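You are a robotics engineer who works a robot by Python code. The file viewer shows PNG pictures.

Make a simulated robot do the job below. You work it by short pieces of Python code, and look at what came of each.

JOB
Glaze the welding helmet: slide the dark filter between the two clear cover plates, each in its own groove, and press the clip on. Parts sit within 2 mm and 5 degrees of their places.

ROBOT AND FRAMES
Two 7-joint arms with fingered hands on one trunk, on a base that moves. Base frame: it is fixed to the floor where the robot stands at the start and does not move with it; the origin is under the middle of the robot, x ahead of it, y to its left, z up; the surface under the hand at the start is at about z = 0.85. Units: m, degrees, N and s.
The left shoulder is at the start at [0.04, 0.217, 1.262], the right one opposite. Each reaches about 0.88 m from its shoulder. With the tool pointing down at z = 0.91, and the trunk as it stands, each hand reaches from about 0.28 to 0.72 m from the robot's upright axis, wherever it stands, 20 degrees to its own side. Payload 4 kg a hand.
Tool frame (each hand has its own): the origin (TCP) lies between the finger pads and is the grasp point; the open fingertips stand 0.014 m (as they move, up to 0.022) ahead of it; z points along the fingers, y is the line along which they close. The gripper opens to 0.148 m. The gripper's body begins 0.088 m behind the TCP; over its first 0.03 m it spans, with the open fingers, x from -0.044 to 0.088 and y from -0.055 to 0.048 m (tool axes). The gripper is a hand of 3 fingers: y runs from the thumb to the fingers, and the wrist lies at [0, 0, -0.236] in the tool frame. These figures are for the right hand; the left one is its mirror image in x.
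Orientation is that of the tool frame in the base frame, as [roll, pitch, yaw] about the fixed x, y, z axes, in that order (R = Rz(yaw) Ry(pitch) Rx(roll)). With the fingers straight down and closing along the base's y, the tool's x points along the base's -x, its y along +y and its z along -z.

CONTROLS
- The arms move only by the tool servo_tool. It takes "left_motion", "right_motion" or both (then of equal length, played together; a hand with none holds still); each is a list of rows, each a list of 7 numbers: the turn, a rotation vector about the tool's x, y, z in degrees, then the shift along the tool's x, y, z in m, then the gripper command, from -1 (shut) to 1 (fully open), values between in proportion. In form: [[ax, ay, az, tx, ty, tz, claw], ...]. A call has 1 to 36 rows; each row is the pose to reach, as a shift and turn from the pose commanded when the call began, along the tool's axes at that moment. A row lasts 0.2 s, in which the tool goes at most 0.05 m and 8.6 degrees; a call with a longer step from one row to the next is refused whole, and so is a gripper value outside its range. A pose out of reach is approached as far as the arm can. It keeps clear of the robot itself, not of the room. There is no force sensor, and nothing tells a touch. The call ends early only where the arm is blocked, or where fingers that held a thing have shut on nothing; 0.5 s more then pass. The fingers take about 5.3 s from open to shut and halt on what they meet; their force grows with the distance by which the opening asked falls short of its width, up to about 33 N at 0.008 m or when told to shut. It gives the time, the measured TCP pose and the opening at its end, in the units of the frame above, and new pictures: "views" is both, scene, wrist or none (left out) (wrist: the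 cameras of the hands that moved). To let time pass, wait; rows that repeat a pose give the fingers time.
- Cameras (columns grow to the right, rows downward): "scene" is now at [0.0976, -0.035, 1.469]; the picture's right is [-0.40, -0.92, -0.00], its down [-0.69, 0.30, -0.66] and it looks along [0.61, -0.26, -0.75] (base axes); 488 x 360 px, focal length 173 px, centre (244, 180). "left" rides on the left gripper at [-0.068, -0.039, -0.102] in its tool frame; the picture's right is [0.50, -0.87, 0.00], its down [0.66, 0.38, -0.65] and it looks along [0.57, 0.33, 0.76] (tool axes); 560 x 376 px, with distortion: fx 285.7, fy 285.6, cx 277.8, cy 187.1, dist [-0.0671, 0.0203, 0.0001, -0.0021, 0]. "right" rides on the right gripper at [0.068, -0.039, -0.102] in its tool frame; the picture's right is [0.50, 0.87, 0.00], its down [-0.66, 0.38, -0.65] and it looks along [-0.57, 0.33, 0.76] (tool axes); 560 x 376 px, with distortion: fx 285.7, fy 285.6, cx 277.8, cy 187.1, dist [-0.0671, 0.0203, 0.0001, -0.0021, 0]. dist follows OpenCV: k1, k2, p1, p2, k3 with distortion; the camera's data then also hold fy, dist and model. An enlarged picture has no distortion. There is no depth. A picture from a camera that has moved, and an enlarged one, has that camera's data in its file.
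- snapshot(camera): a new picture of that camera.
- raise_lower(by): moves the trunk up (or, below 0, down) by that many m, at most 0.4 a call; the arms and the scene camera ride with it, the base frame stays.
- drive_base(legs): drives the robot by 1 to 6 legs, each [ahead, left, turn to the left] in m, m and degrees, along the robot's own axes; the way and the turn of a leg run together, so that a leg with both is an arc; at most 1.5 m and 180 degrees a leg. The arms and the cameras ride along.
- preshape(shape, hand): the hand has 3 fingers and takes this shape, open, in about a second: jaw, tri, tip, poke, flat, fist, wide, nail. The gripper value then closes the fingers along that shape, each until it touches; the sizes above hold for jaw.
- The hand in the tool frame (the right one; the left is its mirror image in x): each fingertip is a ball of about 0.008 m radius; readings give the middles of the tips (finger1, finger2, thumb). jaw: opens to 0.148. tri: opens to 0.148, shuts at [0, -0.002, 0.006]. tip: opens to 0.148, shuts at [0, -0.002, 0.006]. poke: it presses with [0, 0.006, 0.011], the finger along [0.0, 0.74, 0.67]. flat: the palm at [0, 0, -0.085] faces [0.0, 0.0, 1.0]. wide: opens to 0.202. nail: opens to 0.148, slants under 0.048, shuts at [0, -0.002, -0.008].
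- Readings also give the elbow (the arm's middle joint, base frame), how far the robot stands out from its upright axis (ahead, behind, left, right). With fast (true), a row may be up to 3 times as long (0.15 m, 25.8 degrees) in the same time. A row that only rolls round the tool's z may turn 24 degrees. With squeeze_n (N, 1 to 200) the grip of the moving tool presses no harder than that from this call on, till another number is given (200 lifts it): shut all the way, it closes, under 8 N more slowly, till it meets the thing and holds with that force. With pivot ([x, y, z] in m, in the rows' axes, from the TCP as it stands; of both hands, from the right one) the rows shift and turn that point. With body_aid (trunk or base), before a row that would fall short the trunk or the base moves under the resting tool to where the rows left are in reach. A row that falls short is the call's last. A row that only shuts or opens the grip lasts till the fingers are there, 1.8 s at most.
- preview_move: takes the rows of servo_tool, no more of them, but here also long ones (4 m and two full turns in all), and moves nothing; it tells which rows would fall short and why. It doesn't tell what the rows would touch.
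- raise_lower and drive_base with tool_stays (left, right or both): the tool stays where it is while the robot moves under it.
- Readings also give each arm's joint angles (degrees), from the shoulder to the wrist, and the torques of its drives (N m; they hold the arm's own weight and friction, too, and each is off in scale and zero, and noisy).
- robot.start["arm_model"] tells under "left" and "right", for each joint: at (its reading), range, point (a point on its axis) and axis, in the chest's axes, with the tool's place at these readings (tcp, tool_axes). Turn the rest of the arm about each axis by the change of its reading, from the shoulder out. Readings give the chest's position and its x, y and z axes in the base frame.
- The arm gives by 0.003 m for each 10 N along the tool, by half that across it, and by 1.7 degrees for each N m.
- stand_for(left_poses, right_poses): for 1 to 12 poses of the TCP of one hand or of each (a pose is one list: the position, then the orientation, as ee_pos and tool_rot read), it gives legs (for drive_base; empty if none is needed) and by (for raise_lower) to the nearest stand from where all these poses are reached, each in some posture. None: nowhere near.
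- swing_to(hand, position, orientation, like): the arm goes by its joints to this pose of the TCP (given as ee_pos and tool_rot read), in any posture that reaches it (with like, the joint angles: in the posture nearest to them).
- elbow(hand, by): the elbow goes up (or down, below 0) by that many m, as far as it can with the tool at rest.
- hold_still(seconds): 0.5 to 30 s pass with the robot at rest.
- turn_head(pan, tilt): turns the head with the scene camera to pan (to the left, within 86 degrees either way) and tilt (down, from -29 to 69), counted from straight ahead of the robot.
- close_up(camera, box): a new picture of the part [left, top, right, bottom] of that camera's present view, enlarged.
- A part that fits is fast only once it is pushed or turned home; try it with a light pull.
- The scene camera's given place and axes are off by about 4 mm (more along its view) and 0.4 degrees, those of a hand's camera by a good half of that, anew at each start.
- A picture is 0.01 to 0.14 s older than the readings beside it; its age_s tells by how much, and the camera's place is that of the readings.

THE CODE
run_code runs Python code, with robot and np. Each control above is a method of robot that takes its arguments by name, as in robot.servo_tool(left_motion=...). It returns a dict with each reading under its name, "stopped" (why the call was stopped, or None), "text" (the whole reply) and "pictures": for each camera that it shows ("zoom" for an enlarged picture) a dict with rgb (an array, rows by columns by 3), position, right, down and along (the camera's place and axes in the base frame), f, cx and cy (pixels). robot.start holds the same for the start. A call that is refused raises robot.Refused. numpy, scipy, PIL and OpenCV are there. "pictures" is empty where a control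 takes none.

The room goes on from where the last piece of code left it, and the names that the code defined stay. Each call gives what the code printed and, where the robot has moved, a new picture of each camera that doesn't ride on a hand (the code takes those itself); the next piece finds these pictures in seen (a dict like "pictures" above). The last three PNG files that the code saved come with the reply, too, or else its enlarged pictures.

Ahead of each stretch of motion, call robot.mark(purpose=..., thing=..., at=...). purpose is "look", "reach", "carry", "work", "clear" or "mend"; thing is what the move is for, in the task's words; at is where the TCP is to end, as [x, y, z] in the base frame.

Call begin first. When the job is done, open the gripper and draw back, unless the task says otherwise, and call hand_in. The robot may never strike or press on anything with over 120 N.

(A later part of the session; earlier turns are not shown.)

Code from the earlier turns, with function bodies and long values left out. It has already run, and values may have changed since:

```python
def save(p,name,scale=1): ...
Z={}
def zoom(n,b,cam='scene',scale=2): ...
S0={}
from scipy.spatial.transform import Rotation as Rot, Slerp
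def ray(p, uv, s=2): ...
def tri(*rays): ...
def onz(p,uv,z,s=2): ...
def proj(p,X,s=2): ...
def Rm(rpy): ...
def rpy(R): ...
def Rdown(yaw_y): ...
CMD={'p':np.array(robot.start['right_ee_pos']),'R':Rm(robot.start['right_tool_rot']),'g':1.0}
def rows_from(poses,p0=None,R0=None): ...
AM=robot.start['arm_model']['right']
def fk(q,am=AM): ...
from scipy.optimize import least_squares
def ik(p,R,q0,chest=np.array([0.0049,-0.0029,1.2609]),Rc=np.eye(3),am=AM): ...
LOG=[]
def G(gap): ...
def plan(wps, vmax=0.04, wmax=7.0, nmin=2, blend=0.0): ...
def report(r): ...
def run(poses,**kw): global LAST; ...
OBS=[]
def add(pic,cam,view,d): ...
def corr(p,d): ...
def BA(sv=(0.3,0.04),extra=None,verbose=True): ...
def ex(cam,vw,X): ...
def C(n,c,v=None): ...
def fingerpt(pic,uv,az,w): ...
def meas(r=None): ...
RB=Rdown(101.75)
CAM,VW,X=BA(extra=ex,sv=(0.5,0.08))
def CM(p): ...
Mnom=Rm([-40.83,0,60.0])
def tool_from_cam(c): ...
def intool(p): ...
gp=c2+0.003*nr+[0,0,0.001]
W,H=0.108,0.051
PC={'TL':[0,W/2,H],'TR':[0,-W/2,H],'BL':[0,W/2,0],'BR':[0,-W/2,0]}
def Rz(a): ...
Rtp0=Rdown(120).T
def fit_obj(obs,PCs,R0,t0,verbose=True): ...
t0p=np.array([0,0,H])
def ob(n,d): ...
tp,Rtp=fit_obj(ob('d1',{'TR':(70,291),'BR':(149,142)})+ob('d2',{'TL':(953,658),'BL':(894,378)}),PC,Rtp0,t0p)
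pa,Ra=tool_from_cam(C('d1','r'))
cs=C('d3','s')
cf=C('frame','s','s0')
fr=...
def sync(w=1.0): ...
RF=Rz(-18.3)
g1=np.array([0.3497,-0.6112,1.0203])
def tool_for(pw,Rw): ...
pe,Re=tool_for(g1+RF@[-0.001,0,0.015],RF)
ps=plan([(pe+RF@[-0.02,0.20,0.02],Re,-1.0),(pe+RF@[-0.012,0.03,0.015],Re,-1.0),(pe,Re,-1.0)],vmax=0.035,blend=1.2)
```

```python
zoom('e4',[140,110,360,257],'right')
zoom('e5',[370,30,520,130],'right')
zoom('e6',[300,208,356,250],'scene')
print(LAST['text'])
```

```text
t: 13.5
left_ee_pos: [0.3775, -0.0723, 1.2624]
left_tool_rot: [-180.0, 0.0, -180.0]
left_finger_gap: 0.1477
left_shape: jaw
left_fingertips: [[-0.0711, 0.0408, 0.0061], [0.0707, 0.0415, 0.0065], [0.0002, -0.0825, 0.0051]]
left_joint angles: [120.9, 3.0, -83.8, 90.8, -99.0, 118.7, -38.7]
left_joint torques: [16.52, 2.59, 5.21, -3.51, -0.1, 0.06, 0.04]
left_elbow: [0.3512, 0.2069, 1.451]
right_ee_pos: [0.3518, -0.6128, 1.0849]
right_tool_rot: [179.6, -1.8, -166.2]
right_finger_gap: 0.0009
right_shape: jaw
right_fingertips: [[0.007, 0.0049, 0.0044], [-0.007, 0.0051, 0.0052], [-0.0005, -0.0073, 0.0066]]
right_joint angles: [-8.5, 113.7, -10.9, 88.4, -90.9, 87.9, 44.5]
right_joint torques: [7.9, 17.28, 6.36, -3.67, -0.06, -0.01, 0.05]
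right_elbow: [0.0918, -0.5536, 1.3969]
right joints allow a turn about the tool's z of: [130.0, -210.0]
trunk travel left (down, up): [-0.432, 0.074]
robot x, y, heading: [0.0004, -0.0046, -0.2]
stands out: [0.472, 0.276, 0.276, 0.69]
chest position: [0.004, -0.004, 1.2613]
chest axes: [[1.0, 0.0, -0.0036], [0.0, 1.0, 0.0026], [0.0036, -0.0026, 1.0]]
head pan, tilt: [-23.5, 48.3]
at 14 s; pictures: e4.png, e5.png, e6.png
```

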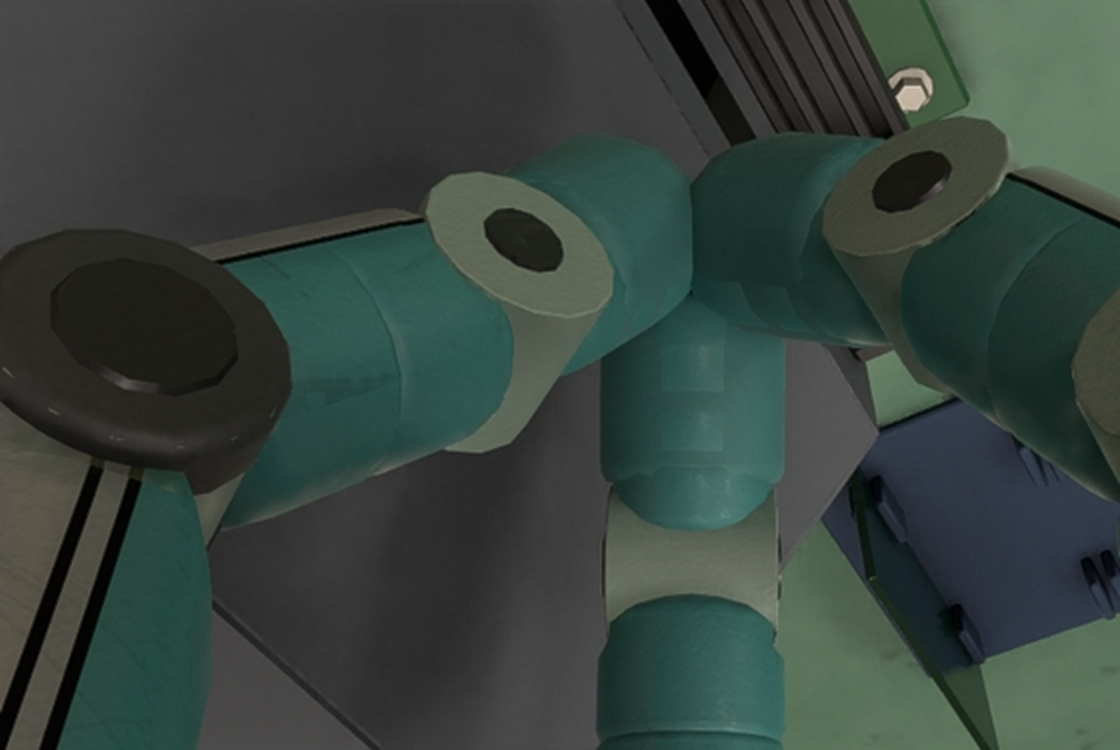

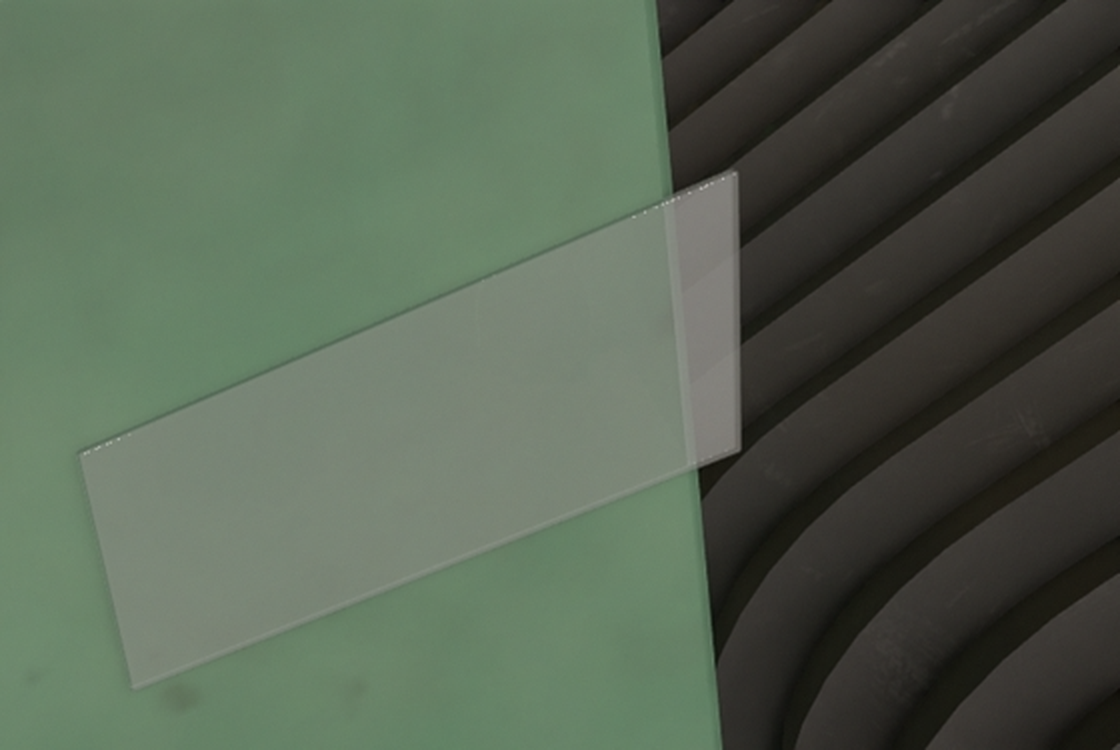

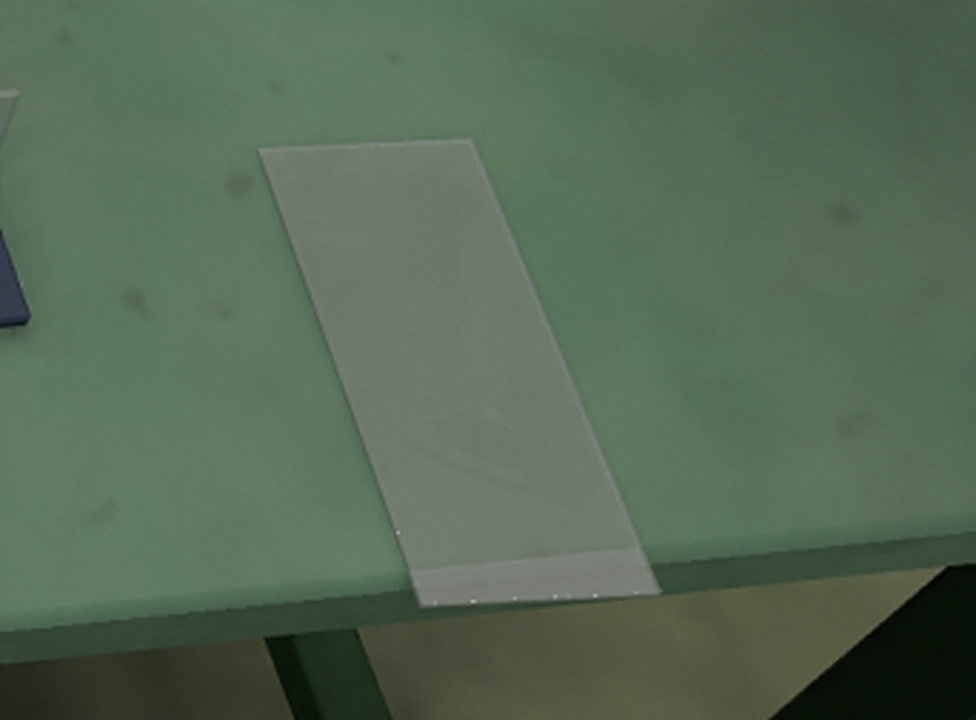

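```python
def ik_e(p,R,q0,ez,chest=np.array([0.0049,-0.0029,1.2609]),Rc=np.eye(3),am=AM,lim=True):
    rg=np.array(am['range']).copy()
    if not lim: rg[6]=[-400,400]
    def f(q):
        pp,RR,pts=fk(q,am)
        return np.r_[(Rc@pp+chest-p)*1000,Rot.from_matrix(Rc@RR@R.T).as_rotvec(degrees=True)*5,(pts[3][2]+chest[2]-ez)*30,(q-q0)*0.005]
    s=least_squares(f,np.clip(q0,rg[:,0]+.1,rg[:,1]-.1),bounds=(rg[:,0],rg[:,1]))
    return s.x,np.linalg.norm(s.fun[:6])
for name,tg,q in [('frame',[0.35,-0.611,1.07],[-8.5,113.7,-10.9,88.4,-90.9,87.9,166]),('c1',[0.339,-0.313,0.903],[-66,130,23,129,-124,51,264]),('c1 up',[0.339,-0.313,1.09],[-28,128,22,134,-91,70,234]),('dark',[0.496,-0.365,0.903],[-66,134,27,100,-97,50,230])]:
    q=np.array(q,float)
    for ez in np.arange(1.4,0.99,-0.05):
        q,e=ik_e(np.array(tg),Rdown(-18.3),q,ez,lim=False)
        print(name,round(ez,2),q.round(0),round(e,1),fk(q)[2][3]+[0,0,1.26])
ce=C('e5','r');cs=C('e6','s')
for a,b in [((79,453),(472,139)),((133,688),(259,150)),((741,451),(421,607)),((738,171),(661,594))]:
    print(tri(ray(ce,a),ray(cs,b)),onz(ce,a,0.8505),onz(cs,b,0.8505))
```

```text
frame 1.4 [-10. 114. -15.  89. -86.  80. 169.] 0.0 [ 0.0887 -0.5493  1.399 ]
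frame 1.35 [  -4.  105.   -7.   89. -103.   95.  167.] 0.0 [ 0.0723 -0.5676  1.3495]
frame 1.3 [  -3.   96.    3.   89. -120.  110.  162.] 0.0 [ 0.0675 -0.5768  1.2995]
frame 1.25 [ -42.   91.   49.   89. -130.  120.  158.] 0.0 [ 0.0694 -0.5785  1.2702]
frame 1.2 [ -66.   91.   73.   89. -131.  121.  157.] 0.0 [ 0.0696 -0.5786  1.2681]
frame 1.15 [ -66.   91.   73.   89. -131.  121.  157.] 0.1 [ 0.0696 -0.5786  1.2681]
frame 1.1 [ -66.   91.   73.   89. -131.  121.  157.] 0.1 [ 0.0696 -0.5786  1.2681]
frame 1.05 [ -66.   91.   73.   89. -131.  121.  157.] 0.1 [ 0.0695 -0.5786  1.268 ]
frame 1.0 [ -66.   91.   73.   89. -131.  121.  157.] 0.1 [ 0.0695 -0.5786  1.268 ]
c1 1.4 [ -59.  147.    5.  130. -125.   27.  285.] 0.0 [ 0.3135 -0.4103  1.3978]
c1 1.35 [ -63.  131.   21.  130. -122.   49.  264.] 0.0 [ 0.2708 -0.4808  1.3497]
c1 1.3 [ -66.  127.   26.  130. -123.   55.  260.] 0.0 [ 0.259  -0.4954  1.333 ]
c1 1.25 [ -66.  127.   27.  130. -123.   55.  260.] 0.1 [ 0.259  -0.4955  1.3329]
c1 1.2 [ -66.  127.   27.  130. -123.   55.  260.] 0.1 [ 0.2589 -0.4956  1.3329]
c1 1.15 [ -66.  127.   27.  130. -123.   55.  260.] 0.1 [ 0.2588 -0.4956  1.3329]
c1 1.1 [ -66.  127.   27.  130. -123.   55.  260.] 0.2 [ 0.2587 -0.4957  1.3328]
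c1 1.05 [ -66.  127.   27.  130. -123.   55.  260.] 0.2 [ 0.2587 -0.4958  1.3328]
c1 1.0 [ -66.  127.   27.  130. -123.   55.  260.] 0.3 [ 0.2586 -0.4959  1.3328]
c1 up 1.4 [ -38.  119.   39.  133. -100.   87.  232.] 0.0 [ 0.1717 -0.5248  1.3995]
c1 up 1.35 [ -53.  113.   59.  133. -108.  101.  229.] 0.0 [ 0.1773 -0.5401  1.3497]
c1 up 1.3 [ -66.  111.   75.  133. -114.  109.  226.] 0.0 [ 0.1822 -0.5446  1.3196]
c1 up 1.25 [ -66.  111.   75.  133. -114.  109.  226.] 0.0 [ 0.1822 -0.5446  1.3196]
c1 up 1.2 [ -66.  111.   75.  133. -114.  109.  226.] 0.1 [ 0.1822 -0.5447  1.3196]
c1 up 1.15 [ -66.  111.   75.  133. -114.  109.  226.] 0.1 [ 0.1821 -0.5447  1.3195]
c1 up 1.1 [ -66.  111.   75.  133. -114.  109.  226.] 0.1 [ 0.1821 -0.5447  1.3195]
c1 up 1.05 [ -66.  111.   75.  133. -114.  109.  226.] 0.1 [ 0.1821 -0.5447  1.3195]
c1 up 1.0 [ -66.  111.   75.  133. -114.  109.  226.] 0.2 [ 0.182  -0.5447  1.3195]
dark 1.4 [-66. 147.  14.  92. -64.  38. 212.] 0.1 [ 0.3308 -0.4064  1.3625]
dark 1.35 [-66. 147.  14.  92. -64.  38. 212.] 0.1 [ 0.3308 -0.4064  1.3625]
dark 1.3 [-66. 147.  14.  92. -64.  38. 212.] 0.1 [ 0.3308 -0.4064  1.3625]
dark 1.25 [-66. 147.  14.  92. -64.  38. 212.] 0.1 [ 0.3308 -0.4064  1.3625]
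dark 1.2 [-66. 147.  14.  92. -64.  38. 212.] 0.1 [ 0.3308 -0.4064  1.3625]
dark 1.15 [-66. 147.  14.  92. -64.  38. 212.] 0.2 [ 0.3308 -0.4064  1.3625]
dark 1.1 [-66. 147.  14.  92. -64.  38. 212.] 0.2 [ 0.3307 -0.4065  1.3624]
dark 1.05 [-66. 147.  14.  92. -64.  38. 212.] 0.2 [ 0.3306 -0.4067  1.3624]
dark 1.0 [-66. 147.  14.  92. -64.  38. 213.] 0.3 [ 0.3305 -0.4068  1.3624]
(array([ 0.2914, -0.4833,  0.85  ]), [0.41, 0.41]) [ 0.2918 -0.4835  0.8505] [ 0.2908 -0.483   0.8505]
(array([ 0.3096, -0.4365,  0.8495]), [0.52, 0.52]) [ 0.3101 -0.437   0.8505] [ 0.3087 -0.4359  0.8505]
(array([ 0.2095, -0.3967,  0.8496]), [0.8, 0.8]) [ 0.2105 -0.3972  0.8505] [ 0.2086 -0.3964  0.8505]
(array([ 0.1912, -0.4441,  0.8499]), [0.73, 0.73]) [ 0.192  -0.4442  0.8505] [ 0.1904 -0.444   0.8505]
at 14 s; pictures: none, as the robot has not moved
```

```python
rng=np.random.default_rng(0);rg=np.array(AM['range'])
CH=np.array([0.0049,-0.0029,1.2609])
qn=np.array(LAST['right_joint angles'])
RC=Rdown(-18.3)
def sols(p,R,n=60,**kw):
    out=[]
    for i in range(n):
        q,e=ik(np.array(p),R,rng.uniform(rg[:,0],rg[:,1]),**kw)
        if e<1 and all(np.abs(q-o).max()>20 for o in out): out.append(q)
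    return out
def margin(q): return np.minimum(q-rg[:,0],rg[:,1]-q).min()
S=sols([0.339,-0.313,0.98],RC,80)
for q in sorted(S,key=lambda q:np.abs(q-qn).sum()):
    qq=q.copy();pp=np.array([0.339,-0.313,0.98]);ms=[];
    for tgt in ([0.339,-0.313,0.903],[0.339,-0.313,1.09],[0.35,-0.611,1.09],[0.35,-0.611,1.05],[0.40,-0.42,1.09],[0.496,-0.365,0.903]):
        for s in np.linspace(0.2,1,5): qq,e=ik(pp+(np.array(tgt)-pp)*s,RC,qq)
        pp=np.array(tgt);ms.append((round(margin(qq)),round(e),round(qq[5])))
    print(q.round(0),(fk(q)[2][3]+CH).round(2),ms)
```

```text
[ -43.  147.    3.  134. -100.   29.  -98.] [ 0.27 -0.41  1.47] [(5, 0, 34), (6, 0, 52), (0, 49, 70), (0, 39, 66), (17, 0, 73), (0, 0, 38)]
[  49.   65.  -50.  134. -146.  127. -145.] [ 0.18 -0.54  1.16] [(12, 0, 116), (11, 0, 144), (0, 85, 107), (0, 72, 101), (7, 0, 98), (16, 0, 67)]
[  71.   70.  -78.  134. -134.  110. -133.] [ 0.19 -0.55  1.22] [(14, 0, 99), (11, 0, 126), (0, 85, 107), (0, 72, 101), (7, 0, 98), (16, 0, 67)]
[-43. 147.   3. 134.  95. -29.  96.] [ 0.27 -0.41  1.47] [(5, 0, -34), (5, 0, -51), (22, 0, -82), (28, 0, -78), (15, 0, -64), (0, 0, -38)]
[ 100.   69. -113.  134. -125.   93. -124.] [ 0.2  -0.55  1.28] [(14, 0, 82), (11, 0, 108), (0, 85, 107), (0, 72, 101), (7, 0, 98), (16, 0, 67)]
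[ 125.   59. -147.  134. -114.   70. -114.] [ 0.22 -0.52  1.36] [(1, 0, 62), (4, 0, 85), (0, 85, 107), (0, 72, 101), (7, 0, 98), (16, 0, 67)]
[-66. 115.  49. 134. 108. -82. 108.] [ 0.21 -0.54  1.32] [(0, 0, -55), (11, 0, -72), (29, 0, -106), (35, 0, -104), (26, 0, -80), (0, 0, -38)]
[114. -23. 132. 134.  78.  61.  78.] [ 0.36 -0.09  1.39] [(1, 0, 61), (0, 0, 59), (31, 0, 69), (28, 0, 64), (15, 0, 64), (12, 0, 56)]
[  55.   67.  -59.  134.  122. -121.  122.] [ 0.19 -0.54  1.18] [(14, 0, -112), (11, 0, -133), (29, 0, -128), (35, 0, -116), (22, 0, -132), (52, 0, -110)]
[  72.   70.  -80.  134.  117. -109.  117.] [ 0.19 -0.55  1.22] [(14, 0, -99), (11, 0, -122), (29, 0, -127), (35, 0, -116), (25, 0, -124), (52, 0, -98)]
[125. -11. 147. 134. -77. -38. -78.] [ 0.35 -0.16  1.45] [(0, 0, -44), (1, 0, -56), (32, 0, -70), (28, 0, -65), (16, 0, -62), (7, 0, -51)]
[125. -11. 147. 134.  83.  38.  83.] [ 0.35 -0.16  1.45] [(0, 0, 44), (2, 0, 54), (29, 0, 67), (26, 0, 61), (17, 0, 60), (9, 0, 52)]
[114. -23. 132. 134. -69. -61. -69.] [ 0.36 -0.09  1.39] [(2, 0, -59), (0, 0, -59), (33, 0, -71), (30, 0, -66), (15, 0, -64), (9, 0, -52)]
[  33.   56.  -28.  134.  145. -158.  145.] [ 0.18 -0.51  1.1 ] [(0, 0, -164), (0, 0, -154), (0, 0, -164), (0, 0, -164), (7, 0, -157), (0, 0, -164)]
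[ 125.   59. -147.  134.  104.  -70.  105.] [ 0.22 -0.52  1.36] [(1, 0, -63), (1, 0, -82), (1, 0, -123), (0, 0, -115), (3, 0, -95), (12, 0, -63)]
at 14 s; pictures: none, as the robot has not moved
```

```python
nn=RF[:,0];ll=RF[:,1]
def NU(p): return np.array([p@nn,-p@ll,p[2]])
def P(n,u,z): return nn*n-ll*u+np.array([0,0,z])
qs,e=ik(P(0.47,0.44,1.12),Rdown(103),qn)
qt,e=ik(np.array([0.339,-0.313,0.99]),RC,np.array([-55,125,30,134,100,-60,100.]))
print(qs,qt,e)
for s in np.linspace(0,1,11):
    p,R,pts=fk(qs+(qt-qs)*s);print(round(s,1),NU(p+CH),NU(R[:,2]),NU(pts[5]+CH))
RH=np.stack([np.cross([0,0,1.],nn),[0,0,1.],nn],1)
def simpath(q,wps,n=10,**kw):
    p,R,_=fk(q);p=kw.get('Rc',np.eye(3))@p+kw.get('chest',CH);R=kw.get('Rc',np.eye(3))@R
    for pt_,Rt_ in wps:
        sl=Slerp([0,1],Rot.from_matrix([R,Rt_]));em=0;mm=999
        for s in np.linspace(1/n,1,n):
            q,e=ik(p+(pt_-p)*s,sl(s).as_matrix(),q,**kw);em=max(em,e);mm=min(mm,margin(q))
        p,R=pt_,Rt_;print('  ',NU(p),q.round(0),'err',round(em,1),'margin',round(mm),'elbow',(fk(q)[2][3]+CH).round(2))
    return q
for q0 in ([-10,114,-15,89,-86,80,169],[-7,117,-17,90,142,-81,33]):
    print(q0);simpath(np.array(q0,float),[(P(0.376,0.34,0.95),Rdown(68)),(P(0.376,0.34,0.85),Rdown(68)),(P(0.34,0.34,0.85),RC),(P(0.30,0.34,0.92),RC),(P(0.28,0.34,0.86),RH),(P(0.32,0.34,0.85),RH),(P(0.32,0.34,0.92),RH),(P(0.5,0.47,1.09),RC)])
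```

```text
[  9.5317 118.7911 -24.5795 103.8337 -88.8642  85.1724  53.1711] [-49.0211 124.4915  26.2309 134.3078 104.9431 -64.4474 102.7172] 0.0003149945005116723
0.0 [0.47 0.44 1.12] [-0. -0. -1.] [0.4701 0.44   1.3556]
0.1 [0.4918 0.3487 1.1205] [ 0.0679 -0.2631 -0.9624] [0.4759 0.4106 1.3473]
0.2 [0.5113 0.2652 1.1345] [ 0.1351 -0.4941 -0.8589] [0.4795 0.3815 1.3369]
0.3 [0.5325 0.1983 1.1547] [ 0.2198 -0.6564 -0.7217] [0.4808 0.3529 1.3247]
0.4 [0.5567 0.1529 1.1702] [ 0.3277 -0.7309 -0.5987] [0.4795 0.3251 1.3113]
0.5 [0.5801 0.1293 1.1704] [ 0.4435 -0.7181 -0.5363] [0.4756 0.2985 1.2968]
0.6 [0.5945 0.1239 1.1496] [ 0.5321 -0.6339 -0.5614] [0.4692 0.2732 1.2819]
0.7 [0.5898 0.1315 1.1096] [ 0.5502 -0.5014 -0.6678] [0.4602 0.2496 1.2669]
0.8 [0.5585 0.1472 1.0599] [ 0.4653 -0.3424 -0.8163] [0.4489 0.2279 1.2523]
0.9 [0.4995 0.1676 1.0153] [ 0.2721 -0.1724 -0.9467] [0.4354 0.2082 1.2384]
1.0 [0.4201 0.1907 0.99  ] [ 0.  0. -1.] [0.4202 0.1908 1.2256]
[-10, 114, -15, 89, -86, 80, 169]
   [0.376 0.34  0.95 ] [  -8.  110.  -30.  134. -117.   58.  141.] err 0.0 margin 6 elbow [ 0.08 -0.56  1.37]
   [0.376 0.34  0.85 ] [ -17.   89.  -22.  126. -136.   71.  136.] err 0.0 margin 10 elbow [ 0.06 -0.58  1.24]
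   [0.34 0.34 0.85] [ -33.   50.   24.  129. -164.  122.  172.] err 17.9 margin 0 elbow [-0.06 -0.51  1.06]
   [0.3  0.34 0.92] [ -41.   52.   38.  144. -164.  136.  172.] err 17.3 margin 0 elbow [-0.08 -0.51  1.09]
   [0.28 0.34 0.86] [-38. -22.  57. 108. -66.  58.  49.] err 38.0 margin 0 elbow [-0.16 -0.1   0.98]
   [0.32 0.34 0.85] [-34. -19.  55. 107. -68.  53.  51.] err 0.0 margin 1 elbow [-0.14 -0.12  0.96]
   [0.32 0.34 0.92] [-40. -20.  54. 122. -72.  45.  68.] err 0.0 margin 3 elbow [-0.17 -0.12  0.98]
   [0.5  0.47 1.09] [ -50.   87.   64.   94. -138.  131.  153.] err 8.4 margin 0 elbow [ 0.06 -0.58  1.26]
[-7, 117, -17, 90, 142, -81, 33]
   [0.376 0.34  0.95 ] [ 11. 103. -40. 134.  98. -71.  -7.] err 0.0 margin 10 elbow [ 0.05 -0.58  1.33]
   [0.376 0.34  0.85 ] [  6.  89. -46. 126.  83. -70.  -5.] err 0.0 margin 10 elbow [ 0.06 -0.58  1.24]
   [0.34 0.34 0.85] [  3.  93. -50. 132.  74. -64.  87.] err 0.0 margin 12 elbow [ 0.06 -0.58  1.26]
   [0.3  0.34 0.92] [ -8. 111. -45. 144.  68. -50.  93.] err 3.0 margin 0 elbow [ 0.08 -0.57  1.37]
   [0.28 0.34 0.86] [ -49.   51.  -40.  108.  -68. -105.  171.] err 38.0 margin 0 elbow [-0.13 -0.49  1.09]
   [0.32 0.34 0.85] [ -43.   53.  -40.  107.  -66. -100.  169.] err 0.0 margin 1 elbow [-0.1  -0.5   1.07]
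   [0.32 0.34 0.92] [ -52.   61.  -36.  122.  -61. -105.  164.] err 0.0 margin 4 elbow [-0.1  -0.53  1.12]
   [0.5  0.47 1.09] [-21. 139. -37.  94. -37.  53. 150.] err 8.4 margin 0 elbow [ 0.16 -0.47  1.5 ]
at 14 s; pictures: none, as the robot has not moved
```

```python
Z['w_e']=LAST['pictures']['right'];E_LAST=LAST
zoom('e7',[255,90,355,157],'right');zoom('e8',[334,158,382,193],'scene');zoom('e9',[310,130,480,260],'right')
c1=(X['c1L']+X['c1R'])/2
robot.mark(purpose='mend',thing='clear cover plate',at=list(map(float,c1+0.0025*nn)))
sync(0.5)
r=run(plan([(P(0.48,0.445,1.115),Rdown(103),G(0.034))],vmax=0.03))
pre=c1+0.0025*nn+[0,0,0.075]
try:
    r=robot.swing_to(hand='right',position=list(map(float,pre)),orientation=list(map(float,rpy(RC))),like=[-49,124,26,134,105,-64,103])
    CMD.update(p=pre.copy(),R=RC.copy());report(r)
    r['pictures']={'right':robot.snapshot(camera='right')['pictures']['right']};LAST=r;LOG.append((dict(CMD),r));sync(0)
    Z['w3']=r['pictures']['right'];save(Z['w3'],'w3.png',2)
except robot.Refused as e: print(e)
```

```text
cam-pose minus cmd [-2.0612  0.1742 -0.2536] [ 0.282  -0.3505  0.1698]
stopped None
t 15.1
right_ee_pos [0.3171, -0.5713, 1.114]
right_tool_rot [179.9, 0.2, -166.8]
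right_finger_gap 0.0336
right_fingertips [[0.021, 0.0131, 0.0064], [-0.0222, 0.0122, 0.0062], [0.0001, -0.0257, 0.006]]
right_joint angles [9.6, 117.2, -23.1, 102.7, -90.9, 86.8, 52.9]
right_joint torques [6.11, 16.93, 6.74, -3.46, 0.04, 0.15, -0.02]
right_elbow [0.045, -0.5448, 1.4204]
chest position [0.0037, -0.0041, 1.2613]
cmd [ 0.316  -0.5732  1.115 ] [-180.    0. -167.]
cam in tool [ 0.0704 -0.0397 -0.1019]
stopped None
t 20.3
right_ee_pos [0.3391, -0.3119, 0.9794]
right_tool_rot [179.9, 0.0, 71.5]
right_finger_gap 0.0337
right_fingertips [[0.021, 0.0131, 0.0064], [-0.0222, 0.0122, 0.0062], [0.0001, -0.0257, 0.006]]
right_joint angles [-48.6, 127.2, 22.6, 135.0, 100.9, -59.7, 104.1]
right_joint torques [10.66, 7.43, 5.48, -1.37, -0.01, 0.04, 0.02]
right_elbow [0.233, -0.5024, 1.3926]
chest position [0.0047, -0.0022, 1.2618]
cmd [ 0.3393 -0.3128  0.9789] [180.    0.   71.7]
cam-pose minus cmd [-1.5467 -0.7167  0.3593] [-0.0333 -0.0209 -0.2257]
at 20 s; pictures: scene, e8.png, e9.png, w3.png
```

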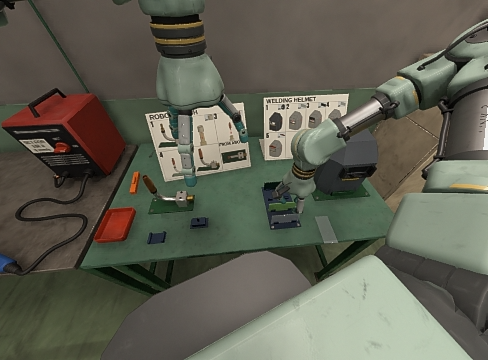

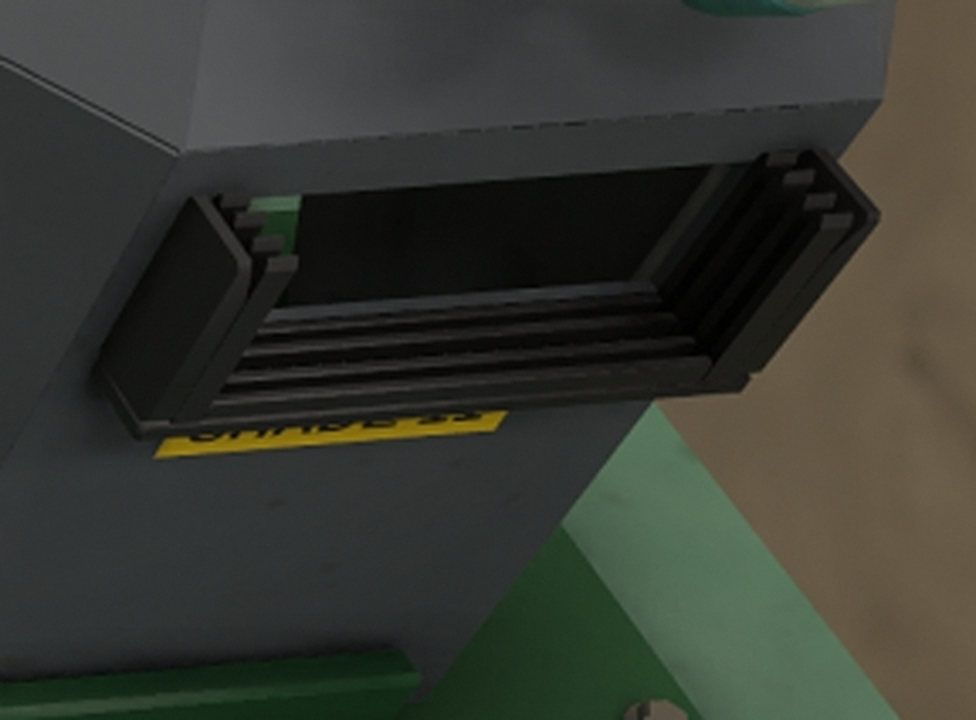

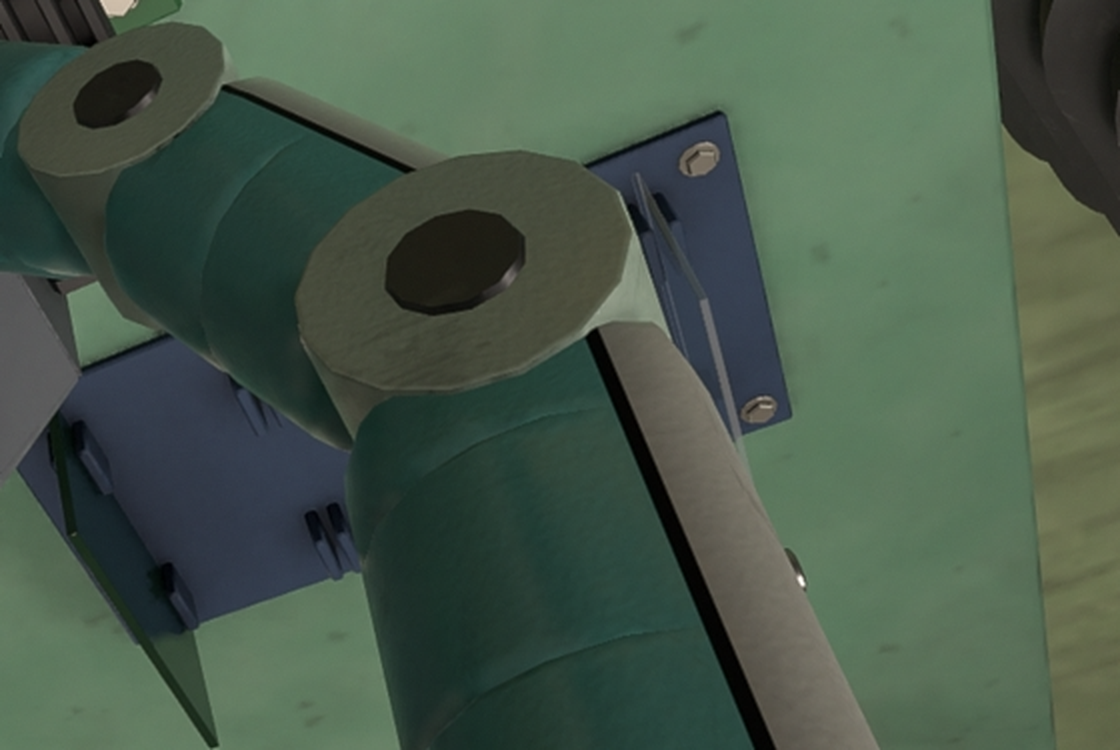

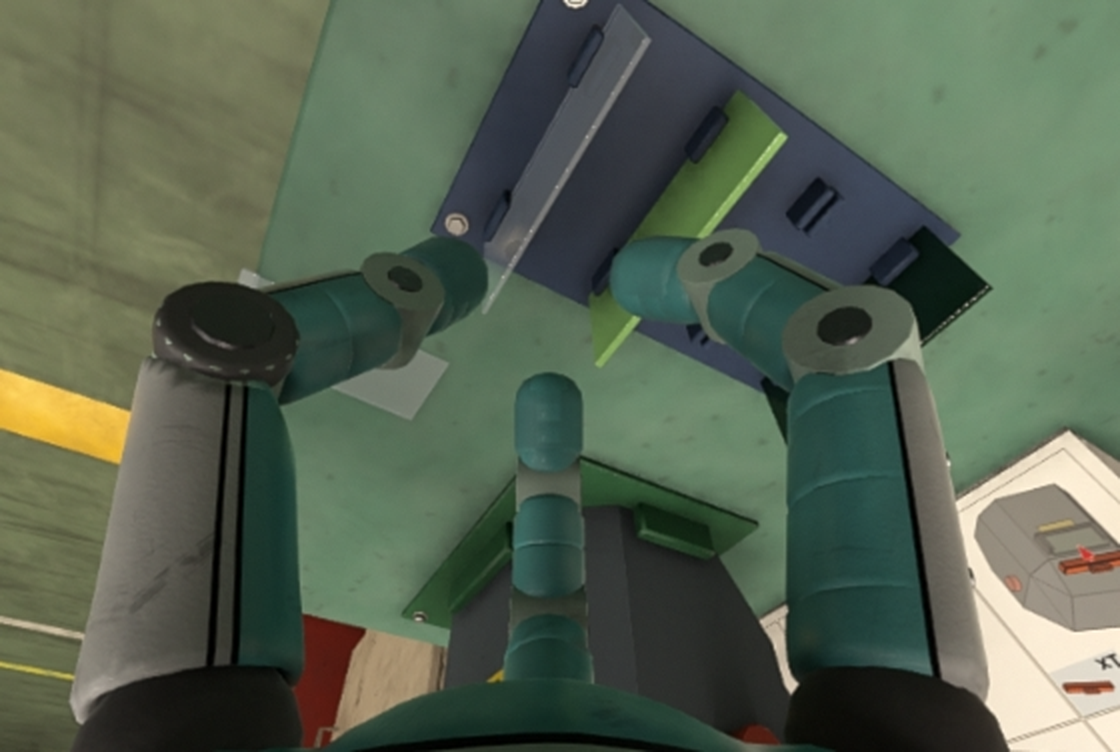

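```python
zoom('f1',[200,0,410,140],'right')
zoom('f2',[200,90,400,224],'right')
zoom('f3',[400,90,520,170],'right')
```

```text
at 20 s; pictures: f1.png, f2.png, f3.png
```

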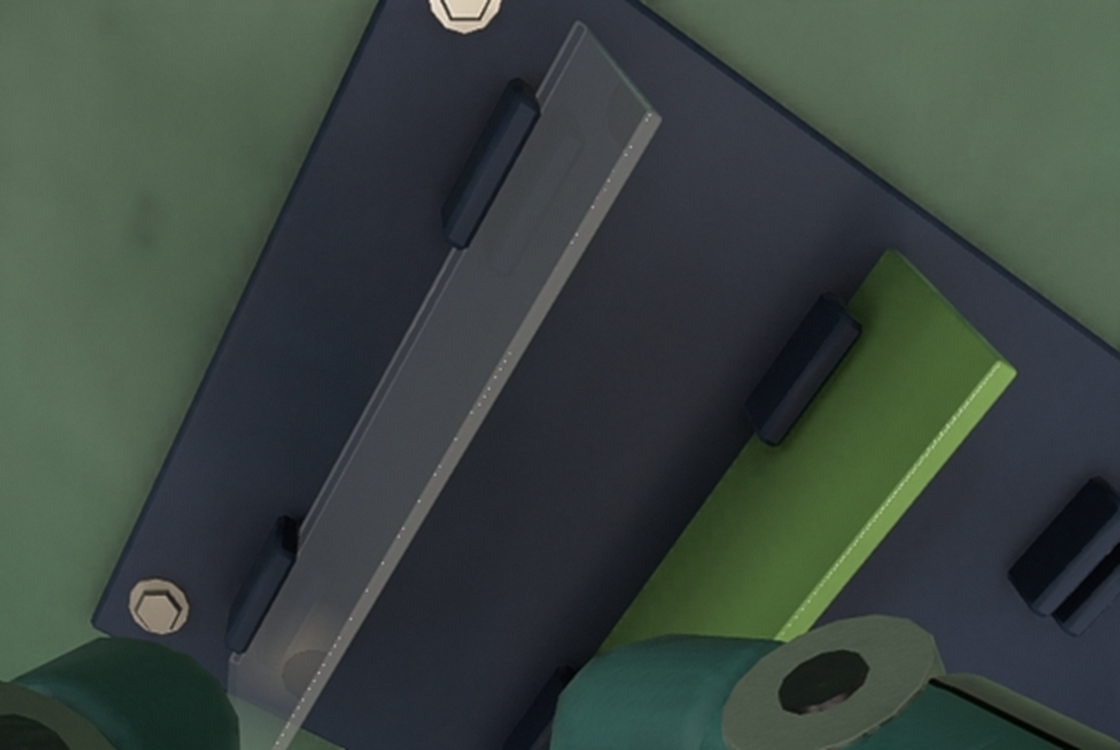

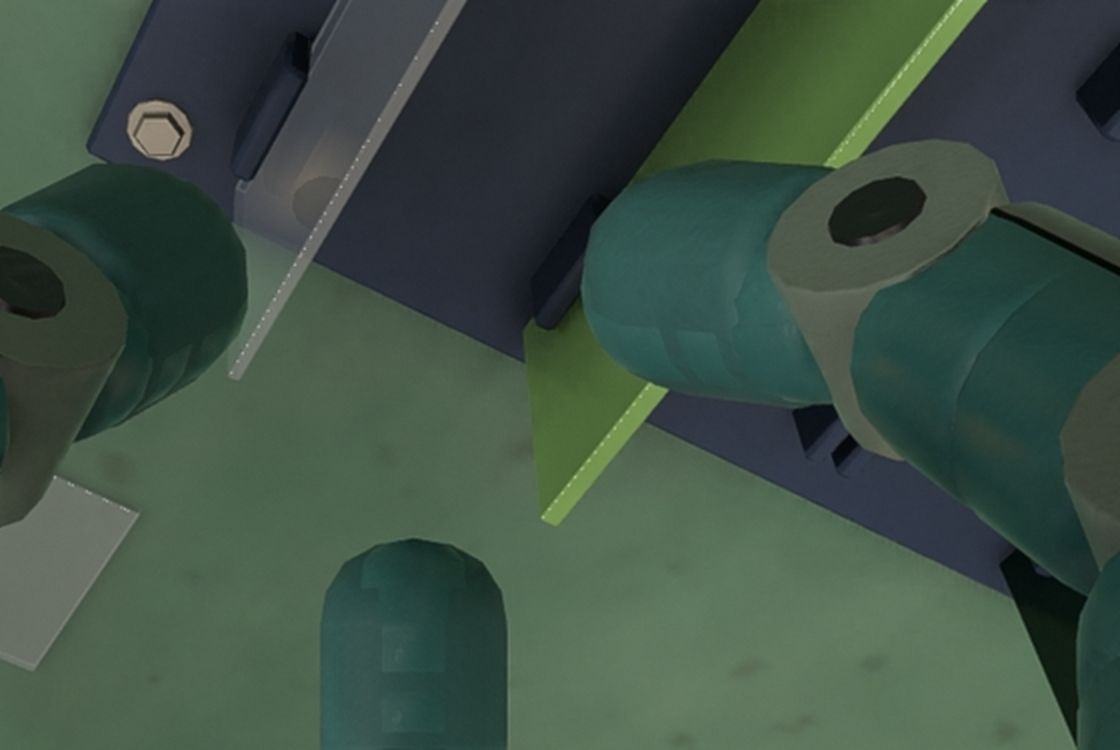

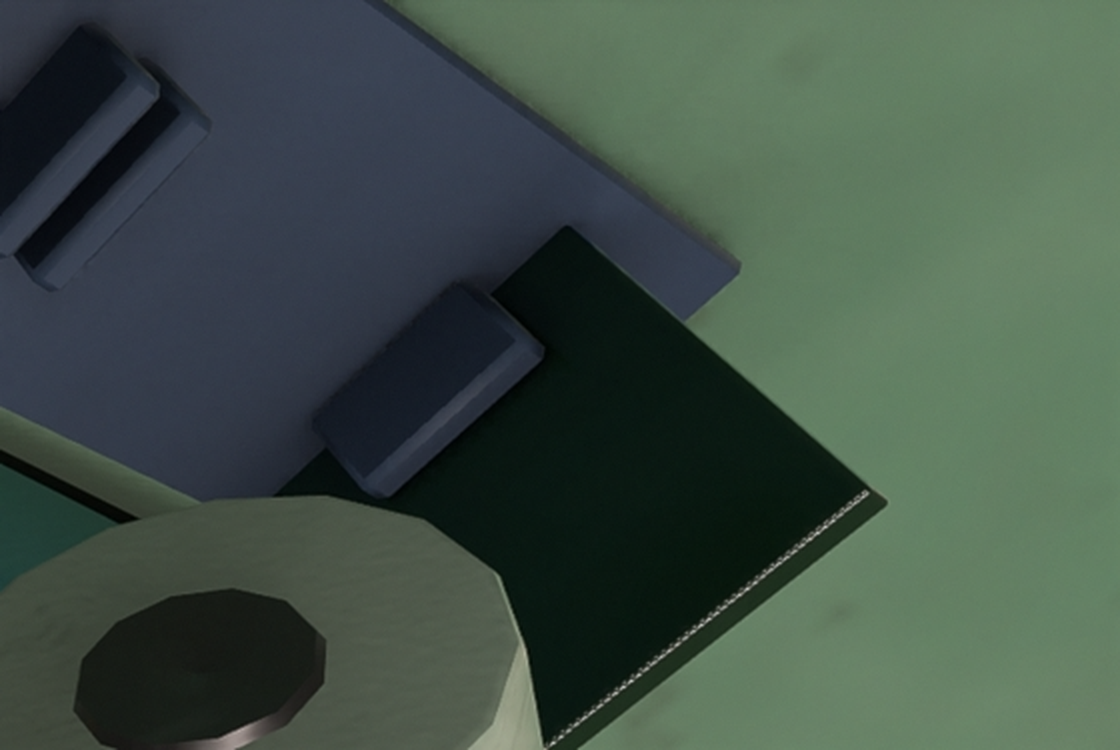

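```python
add('f1','r','r4',{'c1L':(655,115),'gL':(1009,366)})
add('f2','r','r4',{'c1R':(233,378),'gR':(549,523),'boltR':(159,133),'baseNR':(88,151),'fp1':(138,513),'fp0':(35,669)})
add('f3','r','r4',{'dL':(878,495),'baseFL':(741,271)})
add('e5','r','r3',{'fp0':(79,453),'fp1':(133,688),'fp2':(741,451),'fp3':(738,171)})
add('e6','s','s3',{'fp0':(472,139),'fp1':(259,150),'fp2':(421,607),'fp3':(661,594)})
add('e9','r','r3',{'baseNR':(723,114),'baseNL':(792,419),'boltR':(700,162),'boltL':(760,412),'c1R':(704,301),'dR':(73,534),'dL':(214,747)})
add('e4','r','r3',{'hbolt':(910,96)})
add('e1','r','r3',{'hcR':(192,226),'ribR0':(414,461),'ribR1':(498,410),'ribR2':(606,343),'ribR3':(696,287),'wallRb':(341,325),'wallRf':(623,143)})
add('e8','s','s3',{'hcR':(881,100),'ribR0':(783,157),'ribR1':(798,176),'ribR2':(820,199),'ribR3':(837,218),'wallRb':(820,151),'wallRf':(877,211),'helmcorner':(180,153),'rib0':(232,197),'rib1':(248,217),'rib2':(268,242),'rib3':(283,261)})
add('d1','r','r5',{'gL':(940,645)});add('d2','r','r5',{'dL':(577,443)})
CAM,VW,X=BA(extra=ex,sv=(0.5,0.08))
MC=Mnom@Rot.from_rotvec(np.radians(CAM['r'][3:])).as_matrix()
ms=[]
for r,c in [(robot.start,S0['right'])]+[(r,r['pictures']['right']) for _,r in LOG]:
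    cc=corr(c,CAM['r']);R=CM(cc)@MC.T;ms.append(R.T@(cc['position']-meas(r)[0]))
print(np.array(ms)*1000,np.mean(ms,0))
cb=intool(Z['b2'])
tt=np.array([[0.0215,0.0124,0.0063],[-0.0215,0.0124,0.0063],[0,-0.0248,0.006]])
print(tri(*[(t,-ray(cb,uv)[1]) for t,uv in zip(tt,[(930,157),(683,466),(421,159)])]))
for k in X:
    if k[:3] in('rib','wal','hel','hcR','slo'): print(k,NU(X[k])*1000)
```

```text
rms 1.6409832801200623
{'s': array([ 3.0485,  0.7806,  6.5244,  0.3557, -0.1137,  0.3337]), 'r': array([-0.0634, -0.3316, -1.9064,  0.0197,  0.4181,  0.1098])} [1.3979 1.9294 2.1985 0.1092 0.1204 0.1171 0.5107 1.5795 1.8385 0.0747 0.1076 0.1167]
{'r0': array([-0.2481, -0.2001,  0.3335,  0.0297, -0.1189, -0.0175]), 'r1': array([-0.2762, -0.3097,  0.5917,  0.0163, -0.0396,  0.0134]), 'r2': array([ 1.5657,  0.9824, -0.2754, -0.0326,  0.0605,  0.0341]), 'r3': array([ 0.051 , -0.1298, -0.9556, -0.0102,  0.0394, -0.0275]), 'r4': array([ 0.0608,  0.2961, -0.2227, -0.0341,  0.1645,  0.0251]), 'r5': array([-0.5048, -0.4121,  0.3119,  0.0328, -0.0444, -0.016 ]), 's0': array([ 0.1372, -0.1005, -0.1483,  0.0078, -0.0126,  0.0397]), 's1': array([-0.0535,  0.147 , -0.0081,  0.007 , -0.009 , -0.0411]), 's2': array([ 0.0383, -0.0285,  0.3171,  0.0068,  0.0016,  0.0099]), 's3': array([-0.0764, -0.0048, -0.1084, -0.0086,  0.0155,  0.0036])}
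baseFL [ 0.5312 -0.3118  0.8511] [0.7 0.5 2.5]
baseNL [ 0.332  -0.2465  0.852 ] [0.5 0.5 2.5]
baseNR [ 0.2948 -0.3598  0.8518] [0.5 0.4 2.5]
boltL [ 0.3371 -0.2583  0.8541] [0.5 0.5 2.5]
boltR [ 0.3058 -0.3533  0.8541] [0.4 0.4 2.5]
c1L [ 0.3543 -0.2602  0.9037] [0.5 0.4 2.5]
c1R [ 0.3207 -0.3621  0.904 ] [0.4 0.4 2.4]
c2L [ 0.4582 -0.2939  0.9032] [0.4 0.5 2.4]
c2Lb [ 0.4352 -0.2777  0.8916] [ 86.3  61.7 147.8]
c2R [ 0.4247 -0.3962  0.9032] [0.4 0.4 2.5]
c2Rb [ 0.4245 -0.3962  0.852 ] [0.4 0.4 2.5]
clFL [0.8539 0.2176 0.8664] [2.2 1.9 2.7]
clFR [0.8508 0.1974 0.866 ] [2.1 1.9 2.7]
clNL [0.7294 0.2367 0.8664] [1.9 1.8 2.7]
clNR [0.7262 0.2162 0.8658] [1.8 1.7 2.7]
clNRb [0.7255 0.2159 0.849 ] [1.8 1.7 2.7]
dL [ 0.5104 -0.3109  0.9031] [0.5 0.5 2.5]
dR [ 0.4767 -0.4129  0.9033] [0.5 0.5 2.5]
fp0 [ 0.2908 -0.4822  0.8498] [0.6 0.5 2.5]
fp1 [ 0.3087 -0.4352  0.8497] [0.5 0.5 2.5]
fp2 [ 0.2085 -0.3959  0.8501] [0.6 0.6 2.5]
fp3 [ 0.1904 -0.4434  0.8503] [0.6 0.6 2.5]
gL [ 0.4057 -0.2767  0.9033] [0.4 0.4 2.4]
gR [ 0.3723 -0.3791  0.9034] [0.4 0.4 2.4]
hbolt [ 0.3778 -0.5006  0.8568] [0.6 0.5 2.5]
hcR [ 0.3338 -0.6739  1.0298] [0.8 0.7 2.5]
helmcorner [ 0.3749 -0.5483  1.0302] [0.6 0.5 2.5]
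rib0 [ 0.3693 -0.5612  1.0198] [0.6 0.5 2.5]
rib1 [ 0.3644 -0.5598  1.0197] [0.6 0.5 2.5]
rib2 [ 0.3582 -0.5577  1.0199] [0.6 0.5 2.5]
rib3 [ 0.3532 -0.5561  1.02  ] [0.6 0.5 2.5]
ribR0 [ 0.3371 -0.6601  1.0197] [0.8 0.7 2.5]
ribR1 [ 0.3323 -0.6584  1.0195] [0.8 0.7 2.5]
ribR2 [ 0.3262 -0.6564  1.0198] [0.7 0.7 2.5]
ribR3 [ 0.3212 -0.6548  1.0199] [0.7 0.7 2.5]
side [ 0.4278 -0.5298  1.0307] [0.8 0.6 2.6]
slopeL [ 0.4195 -0.5735  1.0943] [0.8 0.7 2.5]
wall back [ 0.3716 -0.555   1.0198] [0.6 0.5 2.5]
wall front [ 0.3556 -0.5497  1.0203] [0.6 0.5 2.5]
wallRb [ 0.3346 -0.6665  1.0202] [0.8 0.7 2.5]
wallRf [ 0.3189 -0.6613  1.0209] [0.8 0.7 2.5]
[[  71.762   -40.1142 -102.8402]
 [  70.2948  -40.5393 -102.8764]
 [  69.8529  -41.1053 -100.3664]
 [  70.4965  -39.7443 -103.2183]
 [  71.0445  -39.18   -104.8087]
 [  70.8769  -39.2012 -102.9815]
 [  71.6409  -40.7394 -103.0881]
 [  67.2183  -40.1616 -102.6754]] [ 0.0704 -0.0401 -0.1029]
(array([ 0.0672, -0.0375, -0.0997]), [0.22, 0.47, 0.4])
hcR [ 528.5371  534.9943 1029.8216]
helmcorner [ 528.0938  402.8356 1030.1851]
rib0 [ 526.8752  416.8759 1019.7605]
rib1 [ 521.7515  417.0143 1019.7234]
rib2 [ 515.2203  417.0064 1019.9343]
rib3 [ 509.9315  417.0347 1020.0138]
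ribR0 [ 527.2911  520.8532 1019.6886]
ribR1 [ 522.2554  520.7772 1019.5094]
ribR2 [ 515.7785  520.8023 1019.8227]
ribR3 [ 510.5355  520.8064 1019.9236]
slopeL [ 578.3797  412.7368 1094.2932]
wall back [ 527.0966  410.2027 1019.7858]
wall front [ 510.19    410.2004 1020.2976]
wallRb [ 526.9119  527.6958 1020.2431]
wallRf [ 510.3875  527.771  1020.9274]
at 20 s; pictures: none, as the robot has not moved
```

```python
OBS[:]=[o for o in OBS if not (o[3] in('c1L','c1R') and o[2] in('r3','r4')) and o[3]!='c2Lb']
CAM,VW,X=BA(extra=ex,sv=(0.5,0.08),verbose=False);print(CAM,VW)
for o in OBS:
    e=proj(C(o[0],o[1],o[2]),X[o[3]])[0]-o[4]
    if np.abs(e).max()>2.5: print(o[:4],e)
MC=Mnom@Rot.from_rotvec(np.radians(CAM['r'][3:])).as_matrix()
mc=np.array([0.0698,-0.0392,-0.1032])
cb=intool(Z['b2']);print('tips',tri(*[(t,-ray(cb,uv)[1]) for t,uv in zip(tt,[(930,157),(683,466),(421,159)])]))
Rtp0=Rdown(0).T
tp,Rtp=fit_obj(ob('f1',{'TL':(655,115),'BL':(581,23),'BR':(234,657)})+ob('f2',{'TR':(233,378)}),PC,Rtp0,t0p)
print('top mid in tool',tp+Rtp@[0,0,H])
pa,Ra=tool_from_cam(C('f1','r','r4'));print(pa,rpy(Ra),pa+Ra@(tp+Rtp@[0,0,H]))
print(onz(C('f1','r','r4'),(655,115),0.9034),onz(C('f2','r','r4'),(233,378),0.9034),X['c1L'],X['c1R'])
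```

```text
{'s': array([ 2.7731,  3.0285,  5.8517,  0.5204, -0.1015,  0.267 ]), 'r': array([ 0.6528,  0.1487, -2.2187,  0.0533,  0.3552,  0.0517])} {'r0': array([-0.1009, -0.3649,  0.1829,  0.0156, -0.0835, -0.0408]), 'r1': array([-0.4287, -0.0719,  0.5915,  0.0153, -0.0256,  0.0164]), 'r2': array([ 1.4586,  0.7665, -0.4538, -0.0378,  0.0646,  0.0266]), 'r3': array([ 0.0001, -0.0739, -0.8358, -0.0285,  0.0574, -0.0033]), 'r4': array([ 0.2025,  0.3371, -0.0695, -0.0036,  0.0708,  0.002 ]), 'r5': array([-0.5707, -0.4789,  0.4071,  0.0448, -0.0525,  0.0035]), 's0': array([ 0.106 , -0.1069, -0.1054, -0.0003, -0.0124,  0.0151]), 's1': array([-0.0656,  0.068 ,  0.0549,  0.0048, -0.0045, -0.0293]), 's2': array([0.0388, 0.093 , 0.116 , 0.0093, 0.0058, 0.0203]), 's3': array([-0.0378, -0.0099, -0.0288,  0.0036,  0.007 ,  0.0037])}
('e8', 's', 's3', 'hcR') [2.0164 3.6283]
tips (array([ 0.0673, -0.0373, -0.0997]), [0.21, 0.47, 0.42])
x [ -3.89   2.98 -76.7    0.24   4.44   0.34] sd [0.11 0.12 0.3  0.14 0.16 0.08] res [-0.1  0.8  0.3 -1.2 -0.4  2.2  0.1 -1.6]
top mid in tool [0.0028 0.0001 0.0768]
[ 0.3385 -0.3142  0.9797] [179.9202   0.0008  71.519 ] [ 0.3395 -0.3116  0.9029]
[ 0.3563 -0.2602  0.9034] [ 0.3227 -0.3626  0.9034] [ 0.353  -0.2596  0.9039] [ 0.3195 -0.3617  0.904 ]
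at 20 s; pictures: none, as the robot has not moved
```

```python
CMD['p']=pa.copy();CMD['R']=Rot.from_rotvec(0.5*Rot.from_matrix(Ra@CMD['R'].T).as_rotvec()).as_matrix()@CMD['R']
gp=np.array([0.3394,-0.3117,0.9022])
robot.mark(purpose='reach',thing='clear cover plate',at=list(map(float,gp)))
ps=[(gp+[0,0,h],RC,G(0.042)) for h in (0.066,0.048,0.030,0.016,0.006,0.001)]+[(gp,RC,G(0.034)),(gp,RC,-1.0),(gp,RC,-1.0)]
print(robot.preview_move(right_motion=rows_from(ps))['text'])
r=run(ps,squeeze_n=3);sync(0)
def look(tag,sbox=None):
    zoom(tag+'1',[250,10,420,124],'right')
    zoom(tag+'2',[170,110,370,244],'right')
    if sbox is None:
        u,v=proj(LAST['pictures']['scene'],CMD['p']+[0,0,-0.025],1)[0];sbox=[int(u-30),int(v-22),int(u+30),int(v+22)]
    zoom(tag+'3',sbox,'scene')
look('g')
```

```text
every row is in reach
right fingertips at the last pose, as now bent (base frame): [[0.359, -0.294, 0.895], [0.345, -0.335, 0.895], [0.316, -0.302, 0.895]]
stopped None
t 24.0
right_ee_pos [0.3394, -0.309, 0.9022]
right_tool_rot [-179.9, 0.1, 71.9]
right_finger_gap 0.0001
right_fingertips [[0.0081, 0.006, 0.0057], [-0.0074, 0.0068, 0.0064], [0.0005, -0.0087, 0.0065]]
right_joint angles [-63.7, 130.7, 22.5, 130.8, 83.3, -51.4, 111.3]
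right_joint torques [12.47, 5.11, 4.61, -0.71, 0.07, 0.08, -0.02]
right_elbow [0.2735, -0.4844, 1.3482]
chest position [0.0048, -0.0022, 1.2615]
cmd [ 0.3394 -0.3117  0.9022] [180.    0.   71.7]
cam in tool [ 0.0661 -0.0397 -0.1006]
cam-pose minus cmd [-1.1278  0.9773 -0.8783] [0.0201 0.0987 0.2812]
at 24 s; pictures: scene, g1.png, g2.png, g3.png
```

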